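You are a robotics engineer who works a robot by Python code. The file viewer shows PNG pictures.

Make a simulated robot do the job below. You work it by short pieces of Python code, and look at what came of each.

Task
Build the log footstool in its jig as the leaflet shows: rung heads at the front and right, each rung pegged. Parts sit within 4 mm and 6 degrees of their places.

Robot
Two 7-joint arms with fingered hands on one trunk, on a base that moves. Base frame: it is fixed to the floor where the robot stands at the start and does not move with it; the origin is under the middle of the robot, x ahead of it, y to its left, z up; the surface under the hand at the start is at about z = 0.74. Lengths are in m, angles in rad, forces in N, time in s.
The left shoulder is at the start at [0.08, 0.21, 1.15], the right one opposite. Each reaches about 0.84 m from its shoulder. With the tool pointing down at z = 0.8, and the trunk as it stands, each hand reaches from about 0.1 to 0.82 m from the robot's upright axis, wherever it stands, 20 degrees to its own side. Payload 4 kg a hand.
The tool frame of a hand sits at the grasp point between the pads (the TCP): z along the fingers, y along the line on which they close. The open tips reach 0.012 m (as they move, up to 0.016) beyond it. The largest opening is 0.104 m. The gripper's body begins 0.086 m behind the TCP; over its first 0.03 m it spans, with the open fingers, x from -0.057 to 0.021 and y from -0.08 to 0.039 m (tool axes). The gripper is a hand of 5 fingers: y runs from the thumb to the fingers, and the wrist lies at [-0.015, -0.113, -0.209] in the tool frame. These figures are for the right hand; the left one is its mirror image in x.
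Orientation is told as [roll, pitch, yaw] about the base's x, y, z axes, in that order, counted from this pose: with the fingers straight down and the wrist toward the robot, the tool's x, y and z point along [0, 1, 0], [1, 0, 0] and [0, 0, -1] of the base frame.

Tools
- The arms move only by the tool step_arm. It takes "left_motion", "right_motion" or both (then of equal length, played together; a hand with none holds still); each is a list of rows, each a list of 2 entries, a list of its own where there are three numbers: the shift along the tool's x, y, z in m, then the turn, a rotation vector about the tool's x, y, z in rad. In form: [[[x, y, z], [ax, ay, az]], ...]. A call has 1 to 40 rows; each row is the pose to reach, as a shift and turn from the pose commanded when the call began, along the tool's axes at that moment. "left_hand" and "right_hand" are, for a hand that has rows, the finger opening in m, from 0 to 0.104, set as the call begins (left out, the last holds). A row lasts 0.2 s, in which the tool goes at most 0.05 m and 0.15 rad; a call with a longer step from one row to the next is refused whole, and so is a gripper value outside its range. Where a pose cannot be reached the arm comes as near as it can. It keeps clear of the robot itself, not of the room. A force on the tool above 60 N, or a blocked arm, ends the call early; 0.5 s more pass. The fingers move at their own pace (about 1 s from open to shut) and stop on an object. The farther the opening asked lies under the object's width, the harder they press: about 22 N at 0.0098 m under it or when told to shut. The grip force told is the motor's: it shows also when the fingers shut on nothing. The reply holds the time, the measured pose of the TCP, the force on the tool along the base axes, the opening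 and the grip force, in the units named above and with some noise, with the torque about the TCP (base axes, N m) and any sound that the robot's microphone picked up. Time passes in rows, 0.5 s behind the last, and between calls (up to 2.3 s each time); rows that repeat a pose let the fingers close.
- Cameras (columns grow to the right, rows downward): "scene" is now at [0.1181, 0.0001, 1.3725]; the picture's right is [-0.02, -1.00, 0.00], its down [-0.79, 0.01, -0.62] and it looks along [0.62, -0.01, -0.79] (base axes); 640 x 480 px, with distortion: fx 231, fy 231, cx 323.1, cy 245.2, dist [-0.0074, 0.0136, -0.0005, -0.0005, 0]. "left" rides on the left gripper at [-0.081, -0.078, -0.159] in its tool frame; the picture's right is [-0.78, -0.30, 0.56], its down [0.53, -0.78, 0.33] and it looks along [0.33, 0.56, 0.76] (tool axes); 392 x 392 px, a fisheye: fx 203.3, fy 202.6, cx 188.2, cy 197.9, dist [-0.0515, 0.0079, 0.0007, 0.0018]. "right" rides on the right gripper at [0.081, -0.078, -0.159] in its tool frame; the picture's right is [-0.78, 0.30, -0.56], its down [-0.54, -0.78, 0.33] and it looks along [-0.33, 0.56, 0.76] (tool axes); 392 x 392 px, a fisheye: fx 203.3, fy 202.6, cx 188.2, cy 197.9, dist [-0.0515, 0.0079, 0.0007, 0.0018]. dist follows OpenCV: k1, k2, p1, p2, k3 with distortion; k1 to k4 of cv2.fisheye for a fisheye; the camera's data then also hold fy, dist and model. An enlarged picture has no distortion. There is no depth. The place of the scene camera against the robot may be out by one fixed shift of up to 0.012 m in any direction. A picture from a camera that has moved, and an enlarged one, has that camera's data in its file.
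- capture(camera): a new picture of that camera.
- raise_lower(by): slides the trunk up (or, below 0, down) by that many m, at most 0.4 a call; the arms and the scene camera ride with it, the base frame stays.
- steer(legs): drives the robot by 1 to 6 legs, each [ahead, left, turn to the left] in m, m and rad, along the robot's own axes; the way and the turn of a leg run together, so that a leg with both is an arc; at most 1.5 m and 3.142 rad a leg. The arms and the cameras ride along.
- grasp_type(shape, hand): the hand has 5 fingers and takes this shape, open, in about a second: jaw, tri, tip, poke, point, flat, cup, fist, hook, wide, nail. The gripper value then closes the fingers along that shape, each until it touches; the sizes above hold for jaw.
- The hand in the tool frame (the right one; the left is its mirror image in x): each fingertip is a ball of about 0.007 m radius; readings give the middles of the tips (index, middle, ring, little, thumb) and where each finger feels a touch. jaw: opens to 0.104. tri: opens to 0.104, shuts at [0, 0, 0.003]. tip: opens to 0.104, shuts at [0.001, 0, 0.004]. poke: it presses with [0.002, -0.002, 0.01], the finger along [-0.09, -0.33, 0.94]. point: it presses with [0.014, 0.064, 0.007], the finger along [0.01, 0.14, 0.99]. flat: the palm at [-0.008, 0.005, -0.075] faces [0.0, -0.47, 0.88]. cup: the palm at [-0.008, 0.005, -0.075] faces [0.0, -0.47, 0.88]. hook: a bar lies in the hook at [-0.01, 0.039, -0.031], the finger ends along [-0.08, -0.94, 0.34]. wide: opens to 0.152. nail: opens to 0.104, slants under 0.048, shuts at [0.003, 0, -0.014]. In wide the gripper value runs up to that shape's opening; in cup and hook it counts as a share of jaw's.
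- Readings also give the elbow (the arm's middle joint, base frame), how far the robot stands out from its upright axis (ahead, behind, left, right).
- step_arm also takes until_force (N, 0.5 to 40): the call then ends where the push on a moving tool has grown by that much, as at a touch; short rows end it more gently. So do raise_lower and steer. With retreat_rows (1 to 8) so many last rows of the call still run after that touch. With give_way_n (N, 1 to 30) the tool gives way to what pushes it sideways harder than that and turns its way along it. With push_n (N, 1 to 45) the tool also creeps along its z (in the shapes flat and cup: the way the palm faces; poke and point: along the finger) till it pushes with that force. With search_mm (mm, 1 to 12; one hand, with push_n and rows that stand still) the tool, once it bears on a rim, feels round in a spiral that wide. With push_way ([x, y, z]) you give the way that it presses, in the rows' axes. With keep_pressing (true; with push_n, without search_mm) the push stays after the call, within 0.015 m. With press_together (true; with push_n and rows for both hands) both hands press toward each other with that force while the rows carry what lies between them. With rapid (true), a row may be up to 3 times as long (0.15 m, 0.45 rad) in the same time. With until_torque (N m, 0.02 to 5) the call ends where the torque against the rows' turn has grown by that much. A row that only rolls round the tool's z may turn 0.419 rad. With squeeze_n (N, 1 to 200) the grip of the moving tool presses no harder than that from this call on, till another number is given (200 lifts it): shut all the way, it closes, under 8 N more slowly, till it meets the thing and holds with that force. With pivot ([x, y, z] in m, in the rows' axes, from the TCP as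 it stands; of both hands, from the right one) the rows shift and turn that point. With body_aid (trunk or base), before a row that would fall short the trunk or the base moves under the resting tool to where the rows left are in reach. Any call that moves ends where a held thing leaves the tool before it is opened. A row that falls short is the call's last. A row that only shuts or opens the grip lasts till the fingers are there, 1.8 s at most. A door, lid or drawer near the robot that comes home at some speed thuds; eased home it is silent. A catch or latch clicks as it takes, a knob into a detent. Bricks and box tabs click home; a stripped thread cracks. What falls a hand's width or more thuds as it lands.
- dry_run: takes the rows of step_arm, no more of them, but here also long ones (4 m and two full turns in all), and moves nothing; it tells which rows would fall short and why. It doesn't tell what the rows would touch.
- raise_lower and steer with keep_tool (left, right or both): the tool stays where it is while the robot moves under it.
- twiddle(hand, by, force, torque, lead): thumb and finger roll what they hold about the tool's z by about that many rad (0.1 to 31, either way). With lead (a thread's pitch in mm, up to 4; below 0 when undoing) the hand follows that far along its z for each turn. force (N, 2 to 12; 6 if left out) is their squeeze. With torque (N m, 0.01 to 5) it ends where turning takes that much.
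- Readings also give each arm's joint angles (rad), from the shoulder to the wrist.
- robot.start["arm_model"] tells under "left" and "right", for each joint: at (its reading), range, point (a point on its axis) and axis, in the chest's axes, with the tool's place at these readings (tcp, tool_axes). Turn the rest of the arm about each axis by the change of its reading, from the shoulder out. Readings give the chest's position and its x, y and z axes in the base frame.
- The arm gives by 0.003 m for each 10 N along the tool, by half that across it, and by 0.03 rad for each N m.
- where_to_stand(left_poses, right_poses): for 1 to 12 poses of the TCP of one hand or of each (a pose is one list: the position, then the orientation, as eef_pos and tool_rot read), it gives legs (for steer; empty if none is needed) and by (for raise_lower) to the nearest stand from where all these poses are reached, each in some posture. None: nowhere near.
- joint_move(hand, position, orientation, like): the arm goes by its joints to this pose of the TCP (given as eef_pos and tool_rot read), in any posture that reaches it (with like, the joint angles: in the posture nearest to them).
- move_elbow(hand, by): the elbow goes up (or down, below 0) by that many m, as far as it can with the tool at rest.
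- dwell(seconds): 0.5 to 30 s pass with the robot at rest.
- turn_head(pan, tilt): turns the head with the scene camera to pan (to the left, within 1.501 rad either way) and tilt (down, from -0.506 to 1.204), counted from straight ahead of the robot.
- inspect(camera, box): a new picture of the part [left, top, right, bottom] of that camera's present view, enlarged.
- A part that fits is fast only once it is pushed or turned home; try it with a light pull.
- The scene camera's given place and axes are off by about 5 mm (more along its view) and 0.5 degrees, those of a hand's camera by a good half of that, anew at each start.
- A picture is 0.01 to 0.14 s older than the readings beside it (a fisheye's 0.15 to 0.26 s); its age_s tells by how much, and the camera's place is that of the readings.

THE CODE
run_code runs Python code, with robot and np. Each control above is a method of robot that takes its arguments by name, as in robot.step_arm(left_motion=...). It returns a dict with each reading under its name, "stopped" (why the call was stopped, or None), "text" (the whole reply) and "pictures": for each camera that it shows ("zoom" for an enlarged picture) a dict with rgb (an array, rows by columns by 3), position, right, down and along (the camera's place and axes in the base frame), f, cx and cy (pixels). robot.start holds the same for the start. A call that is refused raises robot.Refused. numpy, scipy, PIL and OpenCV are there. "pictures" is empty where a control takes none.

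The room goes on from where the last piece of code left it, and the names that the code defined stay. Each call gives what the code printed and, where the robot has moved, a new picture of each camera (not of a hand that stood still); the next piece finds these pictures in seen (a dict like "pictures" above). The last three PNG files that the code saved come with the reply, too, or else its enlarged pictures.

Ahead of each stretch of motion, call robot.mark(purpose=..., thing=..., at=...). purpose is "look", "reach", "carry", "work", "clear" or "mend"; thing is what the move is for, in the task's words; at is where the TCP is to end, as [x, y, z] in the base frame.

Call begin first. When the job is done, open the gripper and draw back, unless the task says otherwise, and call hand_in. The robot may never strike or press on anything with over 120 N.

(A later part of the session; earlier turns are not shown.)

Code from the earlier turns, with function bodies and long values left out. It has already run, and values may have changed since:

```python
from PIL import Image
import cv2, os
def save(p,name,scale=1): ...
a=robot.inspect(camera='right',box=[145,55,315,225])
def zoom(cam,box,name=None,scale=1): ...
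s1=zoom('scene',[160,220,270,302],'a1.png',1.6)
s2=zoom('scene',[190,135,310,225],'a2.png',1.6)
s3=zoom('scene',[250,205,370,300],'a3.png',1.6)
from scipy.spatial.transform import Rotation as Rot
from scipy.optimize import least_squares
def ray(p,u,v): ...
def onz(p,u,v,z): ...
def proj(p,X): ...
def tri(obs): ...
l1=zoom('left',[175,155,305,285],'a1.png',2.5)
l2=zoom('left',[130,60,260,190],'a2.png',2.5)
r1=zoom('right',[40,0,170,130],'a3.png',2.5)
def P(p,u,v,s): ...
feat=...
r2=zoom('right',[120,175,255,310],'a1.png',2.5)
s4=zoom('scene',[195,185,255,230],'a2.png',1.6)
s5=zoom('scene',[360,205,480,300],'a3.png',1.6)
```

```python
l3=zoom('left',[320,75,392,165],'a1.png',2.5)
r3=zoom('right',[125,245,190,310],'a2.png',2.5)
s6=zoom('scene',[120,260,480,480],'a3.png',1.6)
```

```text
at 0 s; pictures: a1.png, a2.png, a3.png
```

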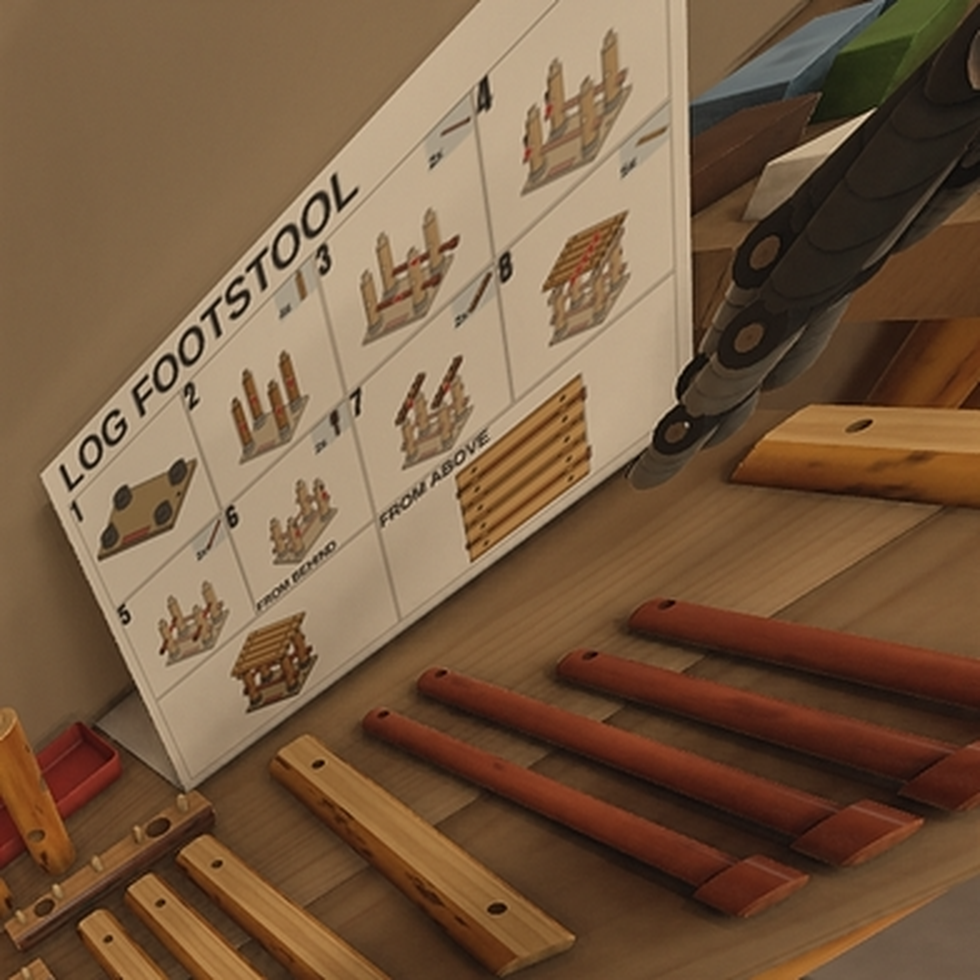

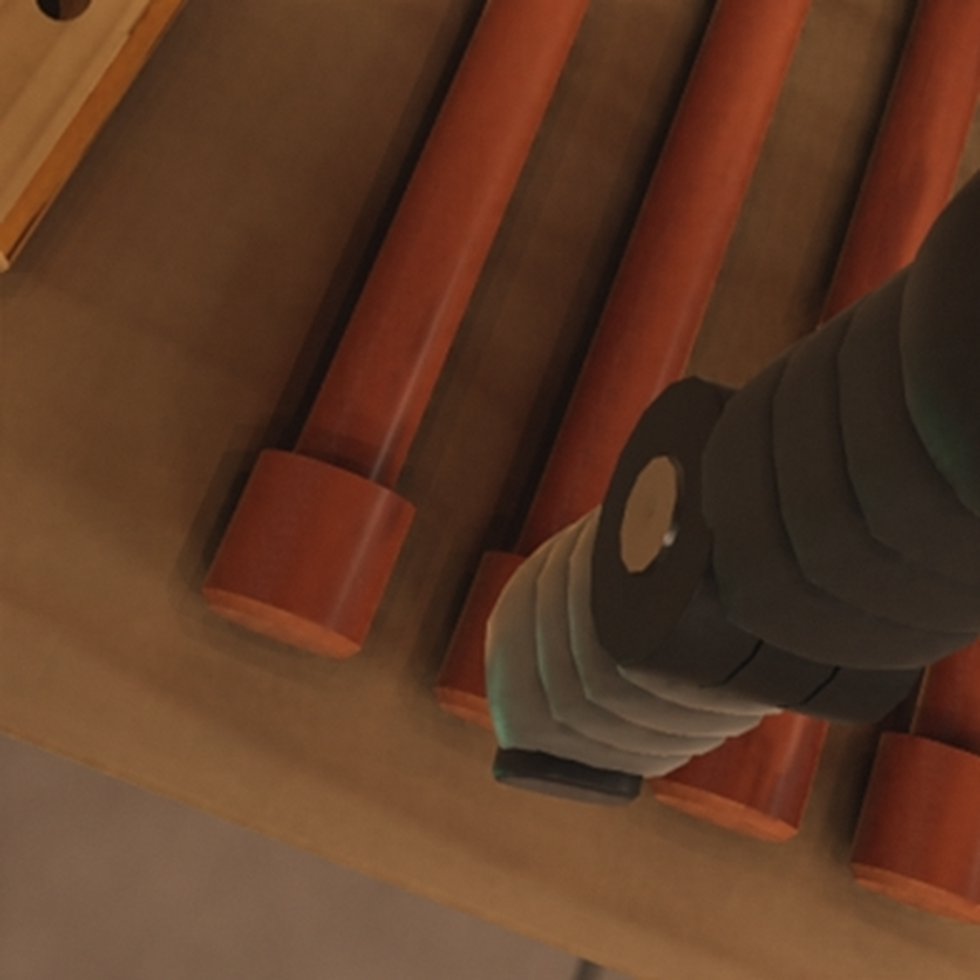

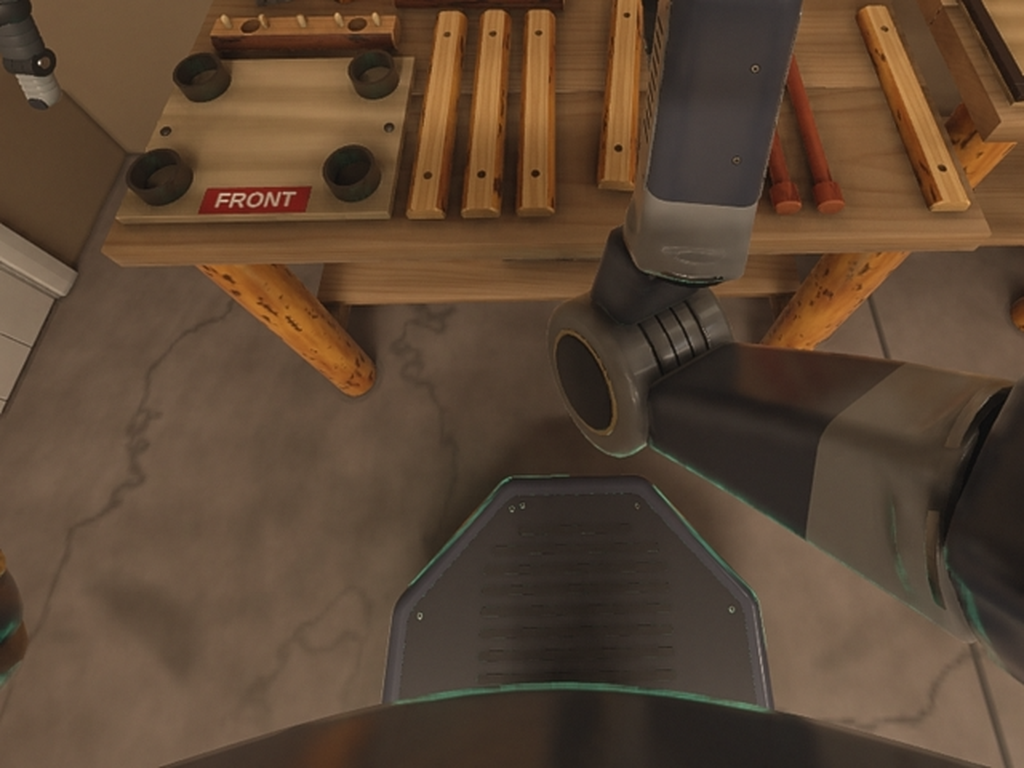

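```python
def Z(p,u,v,s,z): return onz(*P(p,u,v,s),z)
print('floor: door base',Z(s6,75,295,1.6,0),Z(s6,2,415,1.6,0),'corner',Z(s6,128,155,1.6,0))
print('table leg feet',Z(s6,355,385,1.6,0),Z(s6,770,345,1.6,0))
print('base front',Z(s6,510,478,1.6,0.2),Z(s6,645,478,1.6,0.2),Z(s6,395,605,1.6,0.2))
print('table front',Z(s6,102,252,1.6,.745),Z(s6,990,235,1.6,.745),'back',Z(s2,188,407,1.6,.745),Z(s2,430,405,1.6,.745))
print('shelf front',Z(s6,325,295,1.6,.25))
for k,o in {'rung1 hole':[P(r2,452,99,2.5),P(l3,383,713,2.5)],'rung2 hole':[P(r2,531,154,2.5),P(l3,441,673,2.5)],'rung3 hole':[P(r2,568,336,2.5),P(l3,591,654,2.5)],
 'slat4f':[P(r2,48,441,2.5),P(l3,497,908,2.5),P(s3,736,528,1.6)],'slat4b':[P(r2,338,28,2.5),P(l3,319,764,2.5),P(s3,761,151,1.6)],'slat5b':[P(s5,602,189,1.6),P(l3,859,426,2.5)],'slat5f':[P(s5,765,583,1.6),P(r2,789,912,2.5)],
 'pegFL':[P(s4,284,386,1.6),P(l2,397,858,2.5),P(r1,498,542,2.5)],'pegBL':[P(s4,290,258,1.6),P(l2,361,817,2.5),P(r1,530,518,2.5)],'pegFR':[P(s4,495,350,1.6),P(l2,450,797,2.5),P(r1,570,585,2.5)],'pegBR':[P(s4,492,223,1.6),P(l2,412,759,2.5)],
 }.items(): print(k,*tri(o))
print('rung1 head',Z(r3,262,452,2.5,.757),Z(r3,414,510,2.5,.757),Z(r3,205,594,2.5,.757),Z(r3,360,652,2.5,.757))
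print('rung1 shaft',Z(r3,295,450,2.5,.757),Z(r3,398,490,2.5,.757),'tip',Z(r2,449,76,2.5,.753))
print('rung3 head',Z(s5,330,696,1.6,.757),'rung4',Z(s5,451,694,1.6,.757))
print('leg4 width',Z(s2,706,245,1.6,.93),Z(s2,816,245,1.6,.93),'tenon',Z(s2,723,185,1.6,.955),Z(s2,779,185,1.6,.955))
print('cupBR in/out',Z(s1,771,206,1.6,.792),Z(s1,783,206,1.6,.792),Z(s1,912,202,1.6,.792),Z(s1,924,202,1.6,.792))
print('slat',Z(s3,448,712,1.6,.745),Z(s3,557,712,1.6,.745),Z(s3,490,600,1.6,.763),Z(s3,514,600,1.6,.763),Z(s3,515,136,1.6,.763),Z(s3,502,695,1.6,.763))
```

```text
floor: door base [0.635  1.0428 0.    ] [0.4069 1.0773 0.    ] corner [0.9783 1.0691 0.    ]
table leg feet [0.4468 0.4211 0.    ] [ 0.5055 -0.3987  0.    ]
base front [0.2612 0.0975 0.2   ] [ 0.2571 -0.1093  0.2   ] [0.1125 0.2507 0.2   ]
table front [0.3978 0.4694 0.745 ] [ 0.3987 -0.429   0.745 ] back [0.9715 0.4703 0.745 ] [0.9709 0.3461 0.745 ]
shelf front [0.5325 0.4232 0.25  ]
rung1 hole [ 0.697  -0.1381  0.7564] [0.0022, 0.0022]
rung2 hole [ 0.6966 -0.183   0.7562] [0.0017, 0.0017]
rung3 hole [ 0.6278 -0.2284  0.7567] [0.0019, 0.0019]
slat4f [ 0.4888 -0.0518  0.7721] [0.0036, 0.0029, 0.0036]
slat4b [ 0.6857 -0.0753  0.7687] [0.0037, 0.0018, 0.0042]
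slat5b [ 0.6591 -0.3924  0.7682] [0.003, 0.003]
slat5f [ 0.4546 -0.3822  0.7813] [0.0029, 0.0029]
pegFL [0.75   0.3933 0.7942] [0.0044, 0.0022, 0.0026]
pegBL [0.7925 0.4045 0.7939] [0.0041, 0.0018, 0.0027]
pegFR [0.7603 0.3512 0.7949] [0.0042, 0.0016, 0.0031]
pegBR [0.8126 0.3659 0.7879] [0.0025, 0.0025]
rung1 head [ 0.4378 -0.1215  0.757 ] [ 0.4392 -0.1506  0.757 ] [ 0.4156 -0.1224  0.757 ] [ 0.4166 -0.1511  0.757 ]
rung1 shaft [ 0.4401 -0.1267  0.757 ] [ 0.441  -0.1465  0.757 ] tip [ 0.7062 -0.1336  0.753 ]
rung3 head [ 0.4273 -0.2254  0.757 ] rung4 [ 0.4273 -0.2697  0.757 ]
leg4 width [0.8206 0.1555 0.93  ] [0.8198 0.112  0.93  ] tenon [0.8218 0.1449 0.955 ] [0.8214 0.1233 0.955 ]
cupBR in/out [0.5939 0.2495 0.792 ] [0.5939 0.2453 0.792 ] [0.5948 0.2008 0.792 ] [0.5947 0.1967 0.792 ]
slat [0.4325 0.0556 0.745 ] [0.4317 0.0155 0.745 ] [0.4689 0.04   0.763 ] [0.4687 0.0311 0.763 ] [0.7082 0.0341 0.763 ] [0.4298 0.0348 0.763 ]
at 0 s; pictures: none, as the robot has not moved
```

```python
import time
R0=np.array([[0,1,0],[1,0,0],[0,0,-1.]]).T
def Rrpy(r): return Rot.from_euler('xyz',r).as_matrix()@R0
def rpy(R): return Rot.from_matrix(R@R0.T).as_euler('xyz')
def Rx(d): return Rot.from_euler('x',d,degrees=True).as_matrix()
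def Ry(d): return Rot.from_euler('y',d,degrees=True).as_matrix()
def Rz(d): return Rot.from_euler('z',d,degrees=True).as_matrix()
def ori(yaw=0,roll=0,pitch=0): return Rz(yaw)@Ry(pitch)@Rx(roll)@R0   # degrees
AM=robot.start['arm_model']
def fk(h,q,full=False):
    m=AM[h]; R=np.eye(3); t=np.zeros(3); pts=[];axs=[]
    for i in range(7):
        a=np.array(m['axis'][i]);a=a/np.linalg.norm(a); p=np.array(m['point'][i])
        pts.append(R@p+t);axs.append(R@a)
        Ri=Rot.from_rotvec(a*(q[i]-m['at'][i])).as_matrix()
        t=t+R@(p-Ri@p); R=R@Ri
    pos=R@np.array(m['tcp'])+t; Rt=R@np.array(m['tool_axes']).T
    return (pos,Rt,np.array(pts),np.array(axs)) if full else (pos,Rt)
def ik(h,pos,R,chest,q0=None,head=0,it=80):
    m=AM[h]; lim=np.array(m['range']); q=np.array(m['at'] if q0 is None else q0,float)
    Rc=Rz(head); pos=Rc.T@(np.array(pos)-chest); R=Rc.T@R
    mid=lim.mean(1); half=(lim[:,1]-lim[:,0])/2
    for k in range(it):
        p,Rt,pts,axs=fk(h,q,True)
        e=np.r_[pos-p,0.3*Rot.from_matrix(R@Rt.T).as_rotvec()]
        J=np.r_[np.cross(axs,p-pts).T,0.3*axs.T]
        Jp=J.T@np.linalg.inv(J@J.T+1e-4*np.eye(6))
        g=-((q-mid)/half)**5*0.3
        dq=Jp@e+(np.eye(7)-Jp@J)@g*(k<it-15)
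        n=np.abs(dq).max()
        if n>0.25:dq*=0.25/n
        q=np.clip(q+dq,lim[:,0],lim[:,1])
    return q,np.linalg.norm(e),np.min(half-np.abs(q-mid)),Rc@pts[3]+chest
PL={'leg1':('left',[.89,.40,.91],ori(10)),'leg1up':('left',[.89,.40,.99],ori(10)),'BL':('left',[.587,.418,.98],ori(0)),'FL':('left',[.457,.418,.98],ori(0)),
'peg':('left',[.79,.40,.785],ori(0,-25)),'pegFL':('left',[.457,.448,.84],ori(0,-25)),'pegBR':('left',[.617,.222,.89],ori(-90,-20)),'pegBL':('left',[.617,.418,.89],ori(-90,-20)),
'bear1':('left',[.522,.418,.98],ori(-90)),
'leg3':('right',[.815,.218,.98],ori(50)),'leg4':('right',[.81,.133,.98],ori(50)),'BR':('right',[.587,.222,.98],ori(0)),'FR':('right',[.457,.222,.98],ori(0)),
'rung':('right',[.43,-.14,.755],ori(-90,15)),'rung4':('right',[.43,-.27,.755],ori(-90,15)),'lr0':('right',[.457,-.09,.815],ori(0,15)),'lr1':('right',[.457,.19,.815],ori(0,15)),
'sr0':('right',[.2,.222,.865],ori(-90,15)),'sr1':('right',[.424,.418,.865],ori(-90,15)),
'bear2':('right',[.522,.222,.98],ori(90)),'slat5':('right',[.56,-.39,.75],ori(90)),'slat1':('right',[.56,.148,.75],ori(90)),'slatp':('right',[.43,.32,1.0],ori(0))}
for chest in ([.08,.2,1.15],[.08,.25,1.25]):
    print(chest)
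    for k,(h,p,R) in PL.items():
        q,e,mg,el=ik(h,p,R,np.array(chest))
        print('  ',k,h,q.round(2),round(e,4),round(mg,2),el.round(2))
```

```text
[0.08, 0.2, 1.15]
   leg1 left [-0.14  1.61 -0.85  0.03  0.78 -0.78  0.13] 0.0895 0.0 [0.46 0.4  1.14]
   leg1up left [-0.14  1.75 -0.86  0.03  0.77 -0.9   0.11] 0.1025 0.0 [0.46 0.4  1.18]
   BL left [ 1.01  1.5  -1.37  1.89  1.08 -1.36  0.88] 0.0 0.65 [0.3  0.67 1.13]
   FL left [ 1.3   1.56 -1.35  2.36  1.16 -1.42  1.07] 0.0 0.21 [0.22 0.7  1.14]
   peg left [ 0.41  1.   -0.78  0.63  1.09 -0.84 -0.02] 0.0 0.59 [0.38 0.52 0.98]
   pegFL left [ 0.91  0.02 -0.26  2.09  0.7  -1.71 -0.25] 0.0 0.3 [0.15 0.4  0.85]
   pegBR left [ 0.16  1.29 -1.11  0.66  1.76 -1.61 -1.  ] 0.0 0.4 [0.44 0.47 1.06]
   pegBL left [ 0.5   1.35 -1.27  0.58  1.89 -1.8  -1.33] 0.0 0.21 [0.4  0.57 1.08]
   bear1 left [ 1.05  1.41 -1.27  1.55  1.97 -1.55 -1.04] 0.0 0.45 [0.29 0.67 1.1 ]
   leg3 right [-0.19  1.68  0.51  0.03 -0.1  -1.09 -0.73] 0.1453 0.0 [0.45 0.05 1.18]
   leg4 right [-0.12  1.56  0.51  0.17 -0.04 -1.28 -0.87] 0.0 0.14 [0.45 0.04 1.13]
   BR right [-1.31  1.26  1.1   1.61 -1.15 -1.39 -0.14] 0.0 0.56 [0.21 0.27 1.05]
   FR right [-1.62  1.01  0.94  2.   -1.17 -1.67 -0.03] 0.0 0.24 [0.13 0.24 0.98]
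   rung right [-0.22 -0.22  0.25  2.03 -0.59 -1.55  1.57] 0.0 0.46 [ 0.08 -0.02  0.86]
   rung4 right [-0.41 -0.08  0.98  1.89 -0.37 -1.31  1.11] 0.0 0.67 [ 0.12 -0.01  0.85]
   lr0 right [-0.31  0.03  1.    2.06  0.55 -1.66 -0.43] 0.0 0.35 [0.15 0.   0.85]
   lr1 right [-0.84 -0.02  0.22  2.09 -0.18 -1.41  0.68] 0.0 0.48 [ 0.14 -0.03  0.85]
   sr0 right [-1.87  0.55  0.82  1.89 -1.61 -2.01  2.03] 0.2761 0.0 [0.1  0.12 0.89]
   sr1 right [-1.39  1.36  1.23  0.34 -1.72 -1.94  2.64] 0.0 0.07 [0.19 0.28 1.08]
   bear2 right [ 0.4   1.34 -1.18  1.55  1.63 -1.37 -0.49] 0.0 0.63 [ 0.42 -0.14  1.07]
   slat5 right [ 1.    1.65  0.34  0.03  0.05 -1.51 -2.47] 0.349 0.0 [ 0.33 -0.26  1.16]
   slat1 right [ 0.04  0.52 -0.23  1.26  0.75 -1.62 -1.31] 0.0 0.39 [ 0.29 -0.02  0.88]
   slatp right [-1.65  1.05  0.74  1.73 -1.23 -1.75  0.29] 0.0 0.22 [0.12 0.24 0.99]
[0.08, 0.25, 1.25]
   leg1 left [-0.23  1.46 -0.86  0.03  0.76 -0.63  0.26] 0.227 0.0 [0.45 0.4  1.21]
   leg1up left [-0.16  1.54 -0.9   0.03  0.72 -0.82  0.32] 0.1975 0.0 [0.45 0.4  1.24]
   BL left [ 0.88  1.18 -1.52  1.87  0.68 -1.35  0.97] 0.0 0.66 [0.32 0.68 1.13]
   FL left [ 1.09  1.29 -1.81  2.34  0.59 -1.42  1.31] 0.0 0.23 [0.27 0.72 1.17]
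   peg left [ 0.15  0.99 -0.62  0.21  1.24 -0.59 -0.34] 0.0 0.17 [0.39 0.51 1.07]
   pegFL left [ 0.73 -0.24 -0.22  1.93  0.61 -1.31 -0.42] 0.0 0.63 [0.09 0.4  0.96]
   pegBR left [-0.08  1.16 -0.86  0.35  1.51 -1.49 -1.2 ] 0.0 0.31 [0.43 0.45 1.12]
   pegBL left [ 0.35  1.16 -1.13  0.45  1.68 -1.66 -1.42] 0.0 0.34 [0.41 0.57 1.12]
   bear1 left [ 0.99  1.18 -1.41  1.59  1.73 -1.39 -1.03] 0.0 0.62 [0.29 0.7  1.13]
   leg3 right [-0.12  1.51  0.53  0.03 -0.04 -0.98 -0.9 ] 0.0644 0.0 [0.45 0.08 1.21]
   leg4 right [-0.04  1.39  0.54  0.18  0.01 -1.18 -1.04] 0.0 0.14 [0.45 0.06 1.18]
   BR right [-1.15  0.75  0.93  1.71 -0.68 -1.46 -0.02] 0.0 0.55 [0.22 0.22 1.02]
   FR right [-1.18  0.3   0.5   2.12 -0.54 -1.8   0.38] 0.0 0.21 [0.18 0.11 0.96]
   rung right [-0.29 -0.26  0.45  1.7  -0.54 -1.18  1.66] 0.0 0.83 [0.06 0.02 0.96]
   rung4 right [-0.37  0.01  1.15  1.51 -0.38 -0.91  1.02] 0.0 1.06 [0.15 0.05 0.95]
   lr0 right [-0.9  -0.38  1.38  1.73  0.88 -1.16 -0.44] 0.0 0.77 [ 0.07 -0.04  0.97]
   lr1 right [-0.79 -0.26  0.29  1.92 -0.06 -0.99  0.64] 0.0 0.65 [ 0.09 -0.03  0.97]
   sr0 right [-1.87  0.25  0.18  1.88 -0.45 -2.01  3.  ] 0.2964 0.0 [0.14 0.09 0.95]
   sr1 right [-1.49  1.13  1.28  0.58 -1.66 -1.75  2.58] 0.0 0.25 [0.16 0.31 1.12]
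   bear2 right [ 0.55  0.99 -1.18  1.59  1.39 -1.42 -0.71] 0.0 0.58 [ 0.36 -0.11  1.08]
   slat5 right [ 1.12  1.66  0.38  0.03 -0.04 -1.31 -2.53] 0.4968 0.0 [ 0.3  -0.23  1.26]
   slat1 right [-0.06  0.47  0.13  0.99  0.59 -1.51 -1.67] 0.0 0.5 [0.27 0.05 0.97]
   slatp right [-1.42  0.53  0.47  1.91 -0.78 -1.84  0.52] 0.0 0.17 [0.17 0.17 0.98]
at 0 s; pictures: none, as the robot has not moved
```

```python
LEG={'leg1':[.8906,.4013],'leg2':[.7543,.2961],'leg3':[.8118,.2186],'leg4':[.8078,.1332]}
def oncyl(p,u,v,c,R=0.022):
    d=ray(p,u,v);o=p['position'][:2]-c
    a=d[:2]@d[:2];b=2*o@d[:2];cc=o@o-R*R
    D=b*b-4*a*cc
    t=(-b-np.sqrt(max(D,0)))/(2*a)
    X=p['position']+t*d
    return round(float(np.degrees(np.arctan2(X[1]-c[1],X[0]-c[0]))%360),1),round(float(X[2]),4)
tops={'leg1':[P(s2,113,80,1.6),P(l2,119,525,2.5),P(r1,611,200,2.5)],'leg2':feat['leg2'],'leg3':feat['leg3'],'leg4':feat['leg4']}
holes={'leg1':[(0,197,328),(1,262,661)],'leg2':[(0,354,521),(0,452,576),(1,479,696),(2,662,643),(2,611,568)],'leg3':[(0,586,515),(0,629,409),(1,607,582),(2,799,645),(2,754,677)],'leg4':[(0,773,510),(0,824,415),(1,743,469),(2,882,722)]}
for k,hs in holes.items():
    for i,u,v in hs:
        p,s=[(s2,1.6),(l2,2.5),(r1,2.5)][i]
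        c=onz(*tops[k][i],0.959)[:2]
        print(k,i,oncyl(*P(p,u,v,s),c))
```

```text
leg1 0 (185.7, 0.857)
leg1 1 (184.8, 0.8601)
leg2 0 (174.3, 0.8581)
leg2 0 (257.7, 0.8139)
leg2 1 (172.3, 0.8603)
leg2 2 (258.5, 0.8134)
leg2 2 (181.0, 0.8571)
leg3 0 (164.5, 0.8129)
leg3 0 (246.9, 0.8588)
leg3 1 (163.3, 0.8161)
leg3 2 (247.0, 0.8595)
leg3 2 (167.8, 0.8128)
leg4 0 (153.8, 0.8133)
leg4 0 (232.7, 0.8582)
leg4 1 (145.4, 0.8161)
leg4 2 (237.9, 0.8589)
at 0 s; pictures: none, as the robot has not moved
```

```python
rng=np.random.default_rng(0)
def best_ik(h,p,R,chest,n=8,head=0):
    lim=np.array(AM[h]['range']);best=None
    s=1 if h=='left' else -1
    for i in range(n):
        q0=np.array([s*rng.uniform(-.3,1.2),rng.uniform(0,1.4),-s*rng.uniform(0,1.3),1.6,s*rng.uniform(-1,1.5),-1.4,rng.uniform(-1.5,1.5)])
        q,e,mg,el=ik(h,p,R,np.array(chest),q0,head,it=50)
        r=np.linalg.norm(el[:2]-np.array(chest[:2]))
        sc=-e*100+min(mg,0.5)+min(r-0.25,0)*10
        if best is None or sc>best[0]: best=(sc,q,e,mg,el)
    return best[1:]
PL={'leg1':('left',[.89,.40,.91],ori(5)),'leg1up':('left',[.88,.40,.98],ori(5)),'FL':('left',[.457,.418,.98],ori(0)),
'pegFL':('left',[.457,.448,.84],ori(0,-25)),
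'leg3':('right',[.812,.218,.98],ori(55)),'BR':('right',[.587,.222,.98],ori(-15)),'FR':('right',[.457,.222,.98],ori(0)),
'rung':('right',[.43,-.14,.755],ori(-90,30)),'rung2':('right',[.43,-.18,.755],ori(-90,30)),'lr0':('right',[.457,-.09,.825],ori(0,30)),'lr1':('right',[.457,.19,.825],ori(0,30)),'lr1b':('right',[.587,.19,.825],ori(0,30)),
}
for chest in ([.12,.12,1.15],[.12,.2,1.15],[.10,.16,1.15]):
    print(chest)
    for k,(h,p,R) in PL.items():
        q,e,mg,el=best_ik(h,p,R,chest,5)
        print('  ',k,h,q.round(2),round(e,4),round(mg,2),el.round(2))
sc=robot.start['pictures']['scene']
print(ori(0,30)[:,2], 'leaflet', tri([P(z_,u,v,1) for z_,u,v in [(l3,41/2.5,473/2.5),(a['pictures']['zoom'],148,88)]]), tri([P(z_,u,v,1) for z_,u,v in [(l3,186/2.5,792/2.5),(a['pictures']['zoom'],27,258)]]))
```

```text
[0.12, 0.12, 1.15]
   leg1 left [ 0.27  1.41 -0.94  0.35  0.86 -0.98  0.11] 0.0 0.31 [0.48 0.42 1.09]
   leg1up left [ 0.32  1.5  -0.94  0.46  0.87 -1.13  0.16] 0.0 0.43 [0.48 0.44 1.12]
   FL left [ 1.61  1.07 -1.08  2.39  1.17 -1.71  0.48] 0.0 0.18 [0.17 0.59 1.  ]
   pegFL left [ 1.21  0.13 -0.24  1.99  0.84 -1.89 -0.45] 0.0 0.12 [0.2  0.35 0.85]
   leg3 right [-0.36  1.63  0.95  0.03 -0.56 -1.12 -0.69] 0.015 0.0 [0.47 0.03 1.16]
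   BR right [-1.33  1.11  0.75  1.41 -1.2  -1.64  0.5 ] 0.0 0.37 [0.25 0.17 1.  ]
   FR right [-0.19  1.77 -1.58  1.83  1.18 -1.78  1.97] 0.0 0.23 [ 0.49 -0.05  1.21]
   rung right [-0.01 -0.56 -0.29  2.12 -0.93 -1.34  2.1 ] 0.0 0.44 [ 0.02 -0.1   0.91]
   rung2 right [-0.12 -0.59 -0.05  2.15 -0.79 -1.26  2.04] 0.0 0.42 [ 0.02 -0.11  0.91]
   lr0 right [-0.54 -0.43  0.96  2.19  0.95 -1.34 -0.03] 0.0 0.38 [ 0.07 -0.15  0.88]
   lr1 right [-0.91 -0.08  0.06  2.09 -0.19 -1.23  1.02] 0.0 0.48 [ 0.17 -0.13  0.85]
   lr1b right [-0.72  0.26  0.21  1.75  0.02 -1.2   0.67] 0.0 0.81 [ 0.24 -0.05  0.86]
[0.12, 0.2, 1.15]
   leg1 left [ 0.16  1.4  -0.98  0.41  0.78 -1.01  0.31] 0.0 0.38 [0.48 0.47 1.09]
   leg1up left [ 0.15  1.43 -0.66  0.52  0.52 -1.22  0.26] 0.0 0.48 [0.49 0.47 1.09]
   FL left [ 1.39  1.54 -1.29  2.49  1.2  -1.46  1.09] 0.0 0.07 [0.23 0.71 1.14]
   pegFL left [ 1.74  1.6  -2.24  2.19  1.09 -0.26  0.77] 0.0 0.12 [0.13 0.7  1.17]
   leg3 right [-0.39  1.5   0.9   0.43 -0.42 -1.37 -0.91] 0.0 0.4 [0.47 0.12 1.12]
   BR right [-1.33  1.07  0.85  1.67 -1.19 -1.62  0.25] 0.0 0.39 [0.24 0.24 0.99]
   FR right [-1.66  0.88  0.81  2.09 -1.16 -1.82  0.06] 0.0 0.18 [0.16 0.21 0.95]
   rung right [-0.21 -0.61  0.18  2.15 -0.64 -1.19  1.97] 0.0 0.41 [ 0.01 -0.05  0.92]
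   rung2 right [-0.   -0.58  0.25  2.13 -0.5  -1.03  1.72] 0.0 0.43 [ 0.02 -0.01  0.91]
   lr0 right [-0.84 -0.57  1.41  2.01  1.22 -1.35 -0.15] 0.0 0.55 [ 0.07 -0.12  0.9 ]
   lr1 right [-0.66 -0.28  0.12  2.24  0.05 -1.15  0.74] 0.0 0.33 [ 0.12 -0.07  0.87]
   lr1b right [-0.58  0.16  0.32  1.86  0.2  -1.25  0.44] 0.0 0.7 [0.22 0.01 0.85]
[0.1, 0.16, 1.15]
   leg1 left [ 0.06  1.51 -0.63  0.03  0.61 -0.88  0.04] 0.0159 0.0 [0.47 0.4  1.12]
   leg1up left [ 0.14  1.54 -0.73  0.24  0.67 -1.08  0.12] 0.0 0.21 [0.47 0.42 1.13]
   FL left [ 1.47  1.28 -1.21  2.39  1.15 -1.58  0.77] 0.0 0.17 [0.19 0.65 1.06]
   pegFL left [ 1.79  1.55 -2.12  2.05  1.61 -0.36  0.21] 0.0 0.08 [0.1  0.66 1.15]
   leg3 right [-0.22  1.66  1.15  0.03 -0.73 -1.1  -0.72] 0.0751 0.0 [0.47 0.03 1.17]
   BR right [-1.1   0.99  0.5   1.48 -0.96 -1.77  0.47] 0.0 0.24 [0.28 0.17 0.97]
   FR right [-1.63  0.93  0.79  1.93 -1.15 -1.77  0.15] 0.0 0.24 [0.15 0.18 0.96]
   rung right [-0.23 -0.5   0.03  2.11 -0.75 -1.33  2.04] 0.0 0.45 [ 0.02 -0.09  0.9 ]
   rung2 right [-0.17 -0.52  0.17  2.12 -0.63 -1.2   1.9 ] 0.0 0.45 [ 0.01 -0.08  0.9 ]
   lr0 right [-0.88 -0.5   1.32  2.06  1.08 -1.31 -0.03] 0.0 0.5 [ 0.07 -0.15  0.89]
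   lr1 right [-0.74 -0.13  0.09  2.13 -0.04 -1.2   0.83] 0.0 0.44 [ 0.13 -0.09  0.85]
   lr1b right [-0.68  0.27  0.33  1.75  0.11 -1.22  0.5 ] 0.0 0.79 [ 0.22 -0.01  0.86]
[ 0.     0.5   -0.866] leaflet (array([ 0.929 , -0.0073,  1.0047]), [0.0007, 0.0007]) (array([ 0.7796, -0.0076,  0.7382]), [0.0018, 0.0018])
at 0 s; pictures: none, as the robot has not moved
```

```python
from scipy.ndimage import map_coordinates, gaussian_filter
CORR={c:np.zeros(6) for c in ('scene','left','right')}   # mount corrections, camera frame: shift, rotvec
def camR(p):
    A=np.array([p['right'],p['down'],p['along']]).T
    u,_,vt=np.linalg.svd(A); return u@vt
def corrected(p,cam,corr=None):
    c=CORR[cam] if corr is None else corr
    R=camR(p); q=dict(p); q['raw']=(np.array(p['position']),R); q['cam']=cam
    q['position']=p['position']+R@c[:3]; R2=R@Rot.from_rotvec(c[3:]).as_matrix()
    q['right'],q['down'],q['along']=R2.T
    return q
FULL={}
def full(cam,new=False):
    if new or cam not in FULL: FULL[cam]=corrected(robot.capture(camera=cam)['pictures'][cam],cam)
    return FULL[cam]
def projfull(p,X):
    c=(np.atleast_2d(X)-p['position'])@camR(p)
    if p['cam']=='scene':
        x,y=c[:,0]/c[:,2],c[:,1]/c[:,2]; r2=x*x+y*y; k=1-0.0074*r2+0.0136*r2*r2
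        return np.c_[323.1+231*x*k,245.2+231*y*k]
    r=np.hypot(c[:,0],c[:,1]); th=np.arctan2(r,c[:,2]); td=th*(1-0.0515*th**2+0.0079*th**4+0.0007*th**6+0.0018*th**8)
    return np.c_[188.2+203.3*td*c[:,0]/r,197.9+202.6*td*c[:,1]/r]
def look(cam,X,half=0.03,n=1):
    p=full(cam); X=np.atleast_2d(np.array(X,float))
    pts=np.vstack([X+half*s*a for a in (p['right'],p['down']) for s in (-1,1)]); uv=projfull(p,pts)
    W,H=(640,480) if cam=='scene' else (392,392)
    c0=projfull(p,X.mean(0))[0]
    if not(0<c0[0]<W and 0<c0[1]<H): return None
    lo,hi=uv.min(0),uv.max(0); c=(lo+hi)/2
    k=min(max((hi-lo)[0]/W,(hi-lo)[1]/H,1/6.5),1); w,h=W*k,H*k
    l=np.clip(c[0]-w/2,0,W-w);t=np.clip(c[1]-h/2,0,H-h)
    box=[int(round(l)),int(round(t)),int(round(l+w)),int(round(t+h))]
    zs=[robot.inspect(camera=cam,box=box)['pictures']['zoom'] for i in range(n)]
    z=corrected(zs[0],cam)
    if n>1: z['rgb']=np.mean([a_['rgb'] for a_ in zs],0).round().astype(np.uint8)
    return z
def samp(img,uv):
    return np.stack([map_coordinates(img[...,k],[uv[:,1],uv[:,0]],order=1,mode='nearest') for k in range(3)],-1)
def limg(p,s=0.8): return gaussian_filter(np.log(p['rgb'].astype(float)+12),(s,s,0))
def fit_circle(p,X0,r,search=0.008,sign=0,rtol=0.12,arc=None,N=None):
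    """circle on a plane through X0 (normal N, default z); sign +1: brighter outside"""
    X0=np.array(X0,float); img=limg(p)
    if N is None: e1,e2=np.eye(3)[:2]
    else:
        N=np.array(N)/np.linalg.norm(N); e1=np.cross([0,1,0] if abs(N[1])<0.9 else [1,0,0],N); e1/=np.linalg.norm(e1); e2=np.cross(N,e1)
    ang=np.radians(np.arange(0,360,5) if arc is None else np.arange(arc[0],arc[1],4)); D=np.outer(np.cos(ang),e1)+np.outer(np.sin(ang),e2)
    step=max(np.linalg.norm(X0-p['position'])/p['f']*0.6,0.00008)
    def g(c,rr):
        a=samp(img,proj(p,c+D*(rr+1.5*step)));b=samp(img,proj(p,c+D*(rr-1.5*step)))
        return np.linalg.norm(a-b,axis=1) if sign==0 else sign*(a-b).sum(1)/1.7
    best=(-9,None,None); st=max(2.5*step,search/14)
    for dx in np.arange(-search,search+1e-9,st):
        for dy in np.arange(-search,search+1e-9,st):
            c=X0+dx*e1+dy*e2; s=np.clip(g(c,r),-0.1,0.15).mean()
            if s>best[0]: best=(s,c,r)
    c,rr=best[1],r
    for w in (max(5*step,rtol*r),3*step):
        offs=np.linspace(-w,w,25); G=np.array([g(c,rr+o) for o in offs]); i=G.argmax(0); wt=np.clip(G.max(0),0,0.2)*((i>0)&(i<24))
        o=np.array([ (offs*np.clip(G[:,j]-0.7*G[i[j],j],0,None)).sum()/(np.clip(G[:,j]-0.7*G[i[j],j],0,None).sum()+1e-12) for j in range(len(ang))])
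        f=lambda x:(o-x[0]*np.cos(ang)-x[1]*np.sin(ang)-x[2])*wt/(wt.mean()+1e-9)/step
        s=least_squares(f,[0,0,0],loss='cauchy',f_scale=0.7,x_scale=step)
        c=c+s.x[0]*e1+s.x[1]*e2; rr+=s.x[2]
    q=float(np.mean((np.abs(f(s.x))<1.2)&(wt>0.03)))
    return c,rr,q,c+D*rr
def draw(p,curves=(),pts=(),scale=1,gain=1.0,crop=None):
    im=np.clip(p['rgb'].astype(float)*gain,0,255).astype(np.uint8)
    im=cv2.resize(im,None,fx=scale,fy=scale,interpolation=cv2.INTER_CUBIC)
    for cv_ in curves:
        for u,v in (proj(p,cv_)+0.5)*scale-0.5:
            if abs(u)<1e4 and abs(v)<1e4: cv2.circle(im,(int(round(u)),int(round(v))),1,(0,255,255),-1)
    for X in pts:
        u,v=(proj(p,X)[0]+0.5)*scale-0.5; cv2.drawMarker(im,(int(round(u)),int(round(v))),(0,255,0),cv2.MARKER_CROSS,9,1)
    return im
def tile(ims,name,cols=5,size=260):
    T=[cv2.resize(i,(size,size),interpolation=cv2.INTER_AREA) for i in ims]
    while len(T)%cols: T.append(np.zeros_like(T[0]))
    Image.fromarray(np.vstack([np.hstack(T[i:i+cols]) for i in range(0,len(T),cols)])).save(name)
def patch(p,X,half,curves=(),label='',gain=1.4,size=260):
    uv=proj(p,X)[0]; h=half*p['f']/((np.array(X)-p['position'])@p['along']); s=size/(2*h)
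    M=np.array([[s,0,size/2-s*uv[0]],[0,s,size/2-s*uv[1]]])
    im=cv2.warpAffine(np.clip(p['rgb']*gain,0,255).astype(np.uint8),M,(size,size),flags=cv2.INTER_CUBIC)
    for c in curves:
        for u,v in proj(p,c)*s+M[:,2]:
            if 0<=u<size-1 and 0<=v<size-1: im[int(round(v)),int(round(u))]=(0,255,255)
    cv2.putText(im,label,(2,12),cv2.FONT_HERSHEY_SIMPLEX,0.42,(255,255,255),1)
    return im
LM={'s1f':[.462,.149,.764],'s1b':[.660,.149,.764],'s4f':[.489,-.052,.764],'s4b':[.686,-.075,.764],'s5f':[.462,-.385,.764],'s5b':[.659,-.392,.764],
 'b1L':[.668,.389,.776],'b1R':[.670,.259,.776],'cBL':[.588,.420,.792],'cBR':[.587,.223,.792],'cFL':[.458,.419,.792],'cFR':[.458,.223,.792]}
for k,(u,v,z) in {'s2f':(349,602,.764),'s2b':(381,204,.764),'s3f':(501,600,.764),'s3b':(510,202,.764),'b2L':(200,65,.776),'b2R':(484,69,.776)}.items():
    LM[k]=list(Z(s3,u,v,1.6,z)+[-.003,0.0,0]); 
LM={k:np.array(v) for k,v in LM.items()}
def lmspec(k): return {'s':(0.0043,+1),'b':(0.0108,+1),'c':(0.0228,+1)}[k[0]]
OBS=[];STOP=0
def observe(cam,names,search=0.009,n=1):
    out=[];ims=[]
    for k in names:
        r,sg=lmspec(k); p=look(cam,LM[k],r+0.012,n)
        if p is None: continue
        c,rr,q,cv_=fit_circle(p,LM[k],r,search,sg if k[0]!='c' else 0)
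        d=camR(p).T@(c-p['position']); d/=np.linalg.norm(d)
        out.append(dict(cam=cam,stop=STOP,name=k,pos=p['raw'][0],R=p['raw'][1],d=d,q=q,r=rr,c=c))
        ims.append(patch(p,c,r*1.5+0.003,[cv_],f'{len(out)-1} {k} r{rr*1000:.1f} q{q:.2f}'))
    return out,ims
t0=time.time()
oS,i1=observe('scene',LM); tile(i1,'a1.png',6,220)
oL,i2=observe('left',LM); tile(i2,'a2.png',6,220)
oR,i3=observe('right',LM); tile(i3,'a3.png',6,220); print(time.time()-t0)
```

```text
43.097541093826294
at 0 s; pictures: a1.png, a2.png, a3.png
```

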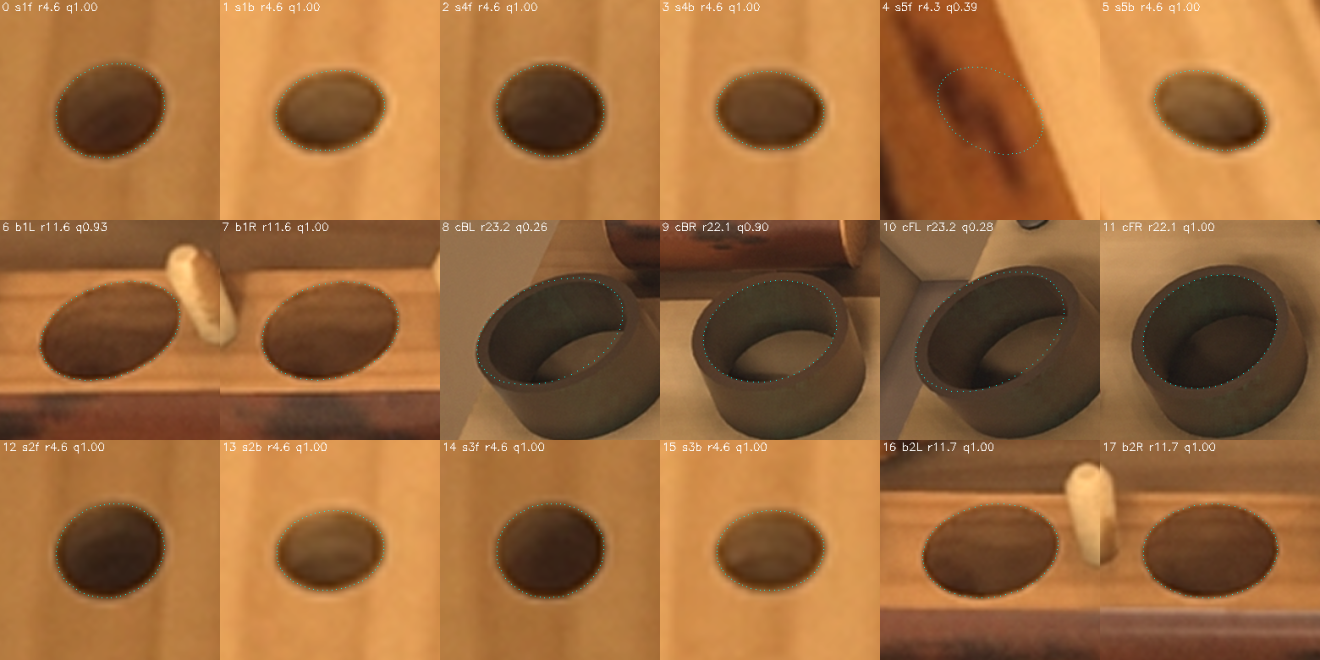

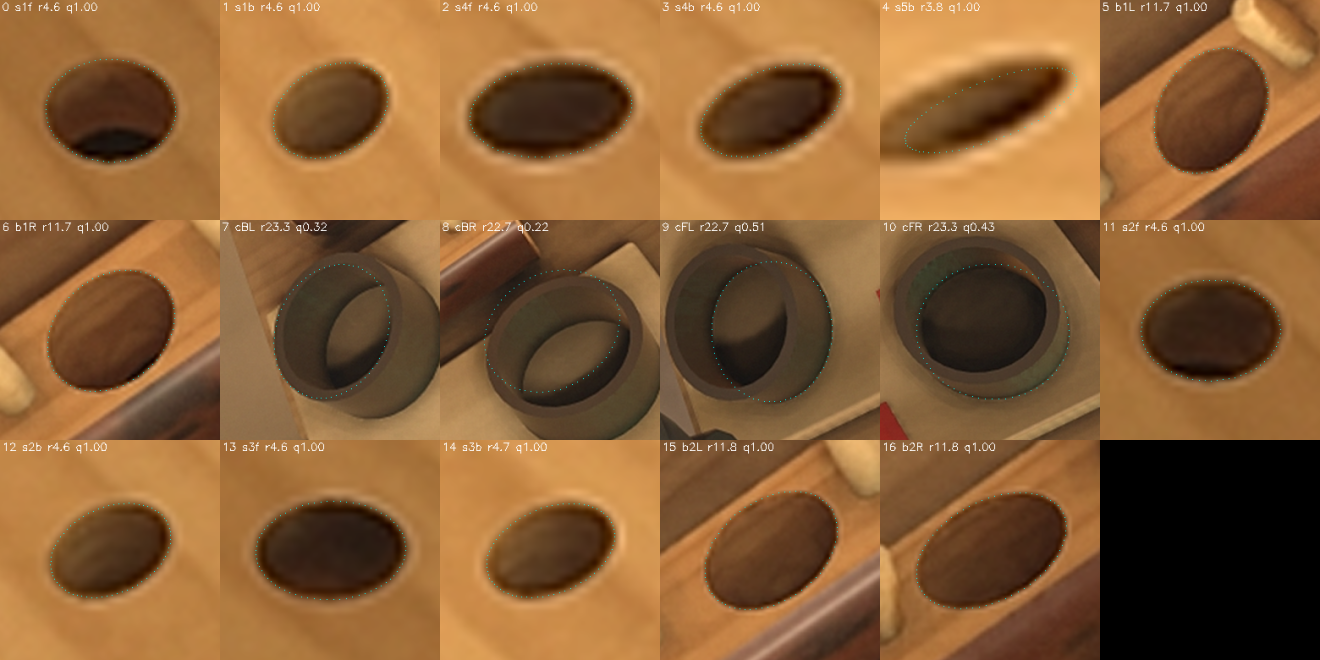

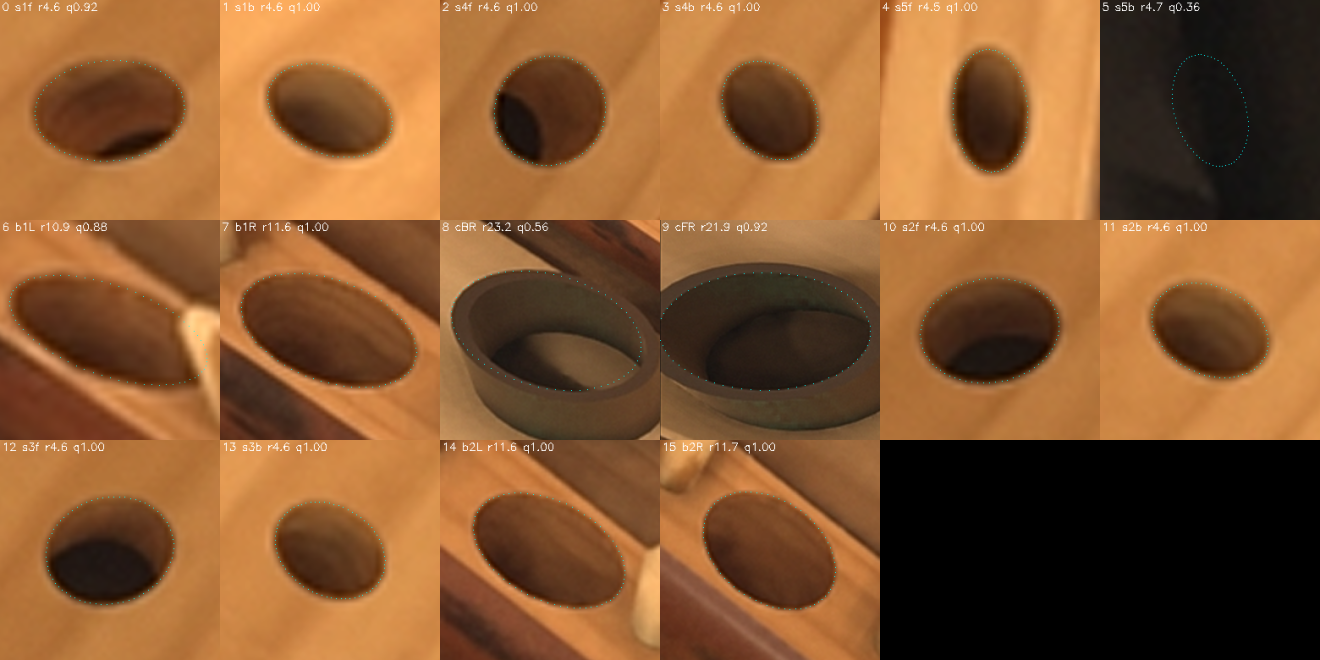

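```python
def fit_cup(p,X0,search=0.008,ri=0.022,ro=0.026,arc=(0,360),N=None):
    X0=np.array(X0,float); img=limg(p); e1,e2=np.eye(3)[:2]
    ang=np.radians(np.arange(arc[0],arc[1],5)); D=np.outer(np.cos(ang),e1)+np.outer(np.sin(ang),e2)
    step=max(np.linalg.norm(X0-p['position'])/p['f']*0.6,0.0001)
    def g(c,rr):
        a=samp(img,proj(p,c+D*(rr+1.5*step)));b=samp(img,proj(p,c+D*(rr-1.5*step))); return np.linalg.norm(a-b,axis=1)
    st=0.0006; best=(-9,None)
    for dx in np.arange(-search,search+1e-9,st):
        for dy in np.arange(-search,search+1e-9,st):
            c=X0+dx*e1+dy*e2; s=np.sqrt(np.clip(g(c,ri),0,0.2)*np.clip(g(c,ro),0,0.2)).mean()
            if s>best[0]: best=(s,c)
    c=best[1]; rs=[ri,ro]
    for w in (0.0012,0.0008):
        offs=np.linspace(-w,w,21); O=[];W=[]
        for rr in rs:
            G=np.array([g(c,rr+o) for o in offs]); i=G.argmax(0); W.append(np.clip(G.max(0),0,0.2)*((i>0)&(i<20)))
            H=np.clip(G-0.7*G.max(0),0,None); O.append((offs[:,None]*H).sum(0)/(H.sum(0)+1e-12))
        f=lambda x:np.concatenate([(O[j]-x[0]*np.cos(ang)-x[1]*np.sin(ang)-x[2+j])*W[j]/0.15/step for j in (0,1)])
        s=least_squares(f,np.zeros(4),loss='cauchy',f_scale=0.7,x_scale=step)
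        c=c+s.x[0]*e1+s.x[1]*e2; rs=[rs[0]+s.x[2],rs[1]+s.x[3]]
    q=float(np.mean((np.abs(f(s.x))<1.2)&(np.concatenate(W)>0.03)))
    return c,rs[0],q,np.vstack([c+D*rs[0],c+D*rs[1]])
def lmspec(k): return {'s':(0.0046,+1),'b':(0.0116,+1),'c':(0.022,0)}[k[0]]
def observe(cam,names,search=0.004,n=1):
    out=[];ims=[]
    for k in names:
        r,sg=lmspec(k); p=look(cam,LM[k],r+0.012,n)
        if p is None: continue
        c,rr,q,cv_=fit_cup(p,LM[k],search) if k[0]=='c' else fit_circle(p,LM[k],r,search,sg)
        d=camR(p).T@(c-p['position']); d/=np.linalg.norm(d)
        out.append(dict(cam=cam,stop=STOP,name=k,pos=p['raw'][0],R=p['raw'][1],d=d,q=q,r=rr,c=c))
        ims.append(patch(p,c,r*1.5+0.003,[cv_],f'{cam[0]}{len(out)-1} {k} r{rr*1000:.1f} q{q:.2f}'))
    return out,ims
cups=['cBL','cBR','cFL','cFR']
oc=[];ii=[]
for cam in ('scene','left','right'):
    o,i=observe(cam,cups,0.009); oc+=o; ii+=i
tile(ii,'a1.png',5,260)
OBS=[o for o in oS+oL+oR if o['name'][0]!='c' and o['q']>0.9 and abs(o['r']-lmspec(o['name'])[0])<0.0003]+[o for o in oc if o['q']>0.6]
def ba(obs=None,verbose=True,stopsig=(0.0004,0.001)):
    obs=OBS if obs is None else obs
    names=sorted({o['name'] for o in obs}); cams=['scene','left','right']; views=sorted({(o['cam'],o['stop']) for o in obs})
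    ni={k:i for i,k in enumerate(names)}; vi={k:i for i,k in enumerate(views)}
    x0=np.r_[np.concatenate([CORR[c] for c in cams]),np.concatenate([LM[k] for k in names]),np.zeros(6*len(views))]
    ci=np.array([cams.index(o['cam']) for o in obs]);li=np.array([ni[o['name']] for o in obs]);wi=np.array([vi[(o['cam'],o['stop'])] for o in obs])
    Pp=np.array([o['pos'] for o in obs]);Rr=np.array([o['R'] for o in obs]);Dd=np.array([o['d'] for o in obs])
    nL=len(names)
    def res(x,raw=False):
        C=x[:18].reshape(3,6);L=x[18:18+3*nL].reshape(-1,3);V=x[18+3*nL:].reshape(-1,6)
        cc=C[ci]+V[wi]
        pos=Pp+np.einsum('nij,nj->ni',Rr,cc[:,:3]); d=np.einsum('nij,nj->ni',Rr,Rot.from_rotvec(cc[:,3:]).apply(Dd))
        e=np.cross(L[li]-pos,d)
        if raw: return e
        r=[(e/0.00015).ravel(),(C/np.array([[.01]*3+[.009]*3,[.003]*3+[.005]*3,[.003]*3+[.005]*3])).ravel(),(V/np.array([stopsig[0]]*3+[stopsig[1]]*3)).ravel()]
        for g_ in 'sbc':
            z=np.array([L[ni[k],2] for k in names if k[0]==g_])
            if len(z)>1: r.append((z-z.mean())/0.0003)
        r.append((L-np.array([LM[k] for k in names])).ravel()/0.05)
        return np.concatenate(r)
    s=least_squares(res,x0,loss='soft_l1',f_scale=2.0,x_scale=0.001)
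    x=s.x
    for i,c in enumerate(cams): CORR[c]=x[6*i:6*i+6]
    for k in names: LM[k]=x[18+3*ni[k]:21+3*ni[k]]
    FULL.clear(); e=np.linalg.norm(res(x,True),axis=1)
    V=x[18+3*nL:].reshape(-1,6)
    if verbose:
        for c in cams: print(c,(CORR[c][:3]*1000).round(1),np.degrees(CORR[c][3:]).round(2))
        print('rms mm',round(np.sqrt((e**2).mean())*1000,2),'worst',[(obs[i]['cam'],obs[i]['stop'],obs[i]['name'],round(e[i]*1000,2)) for i in np.argsort(-e)[:4]])
        print('views',{k:((V[i,:3]*1000).round(1).tolist(),(V[i,3:]*1000).round(1).tolist()) for k,i in vi.items()} if verbose==2 else '')
    return e
ba(verbose=2)
for k,v in LM.items(): print(k,v)
```

```text
scene [ 3.1  5.9 -2.3] [-0.12 -0.23  0.11]
left [ 0.3 -0.9 -0.8] [-0.19  0.19  0.13]
right [-1.1 -1.   0.3] [ 0.03 -0.01 -0.01]
rms mm 0.06 worst [('left', 0, 's2f', np.float64(0.13)), ('left', 0, 'b1R', np.float64(0.13)), ('scene', 0, 's4f', np.float64(0.11)), ('left', 0, 'b2R', np.float64(0.09))]
views {('left', 0): ([0.0, -0.0, -0.0], [-0.1, 0.1, 0.1]), ('right', 0): ([-0.0, -0.0, 0.0], [0.0, -0.0, -0.0]), ('scene', 0): ([0.0, 0.0, -0.0], [-0.0, -0.0, 0.0])}
s1f [0.4587 0.148  0.7653]
s1b [0.6562 0.148  0.7654]
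s4f [ 0.4877 -0.0534  0.7654]
s4b [ 0.6841 -0.0755  0.7654]
s5f [ 0.4563 -0.3929  0.7653]
s5b [ 0.6541 -0.3928  0.7653]
b1L [0.6659 0.3878 0.7753]
b1R [0.6662 0.2576 0.7752]
cBL [0.5879 0.4214 0.7881]
cBR [0.5882 0.2241 0.7881]
cFL [0.4576 0.4215 0.7881]
cFR [0.4577 0.2242 0.7881]
s2f [0.4586 0.0918 0.7653]
s2b [0.6562 0.0916 0.7653]
s3f [0.4587 0.0355 0.7653]
s3b [0.6562 0.0354 0.7653]
b2L [0.7338 0.1783 0.7753]
b2R [0.7288 0.0479 0.7753]
at 0 s; pictures: a1.png
```

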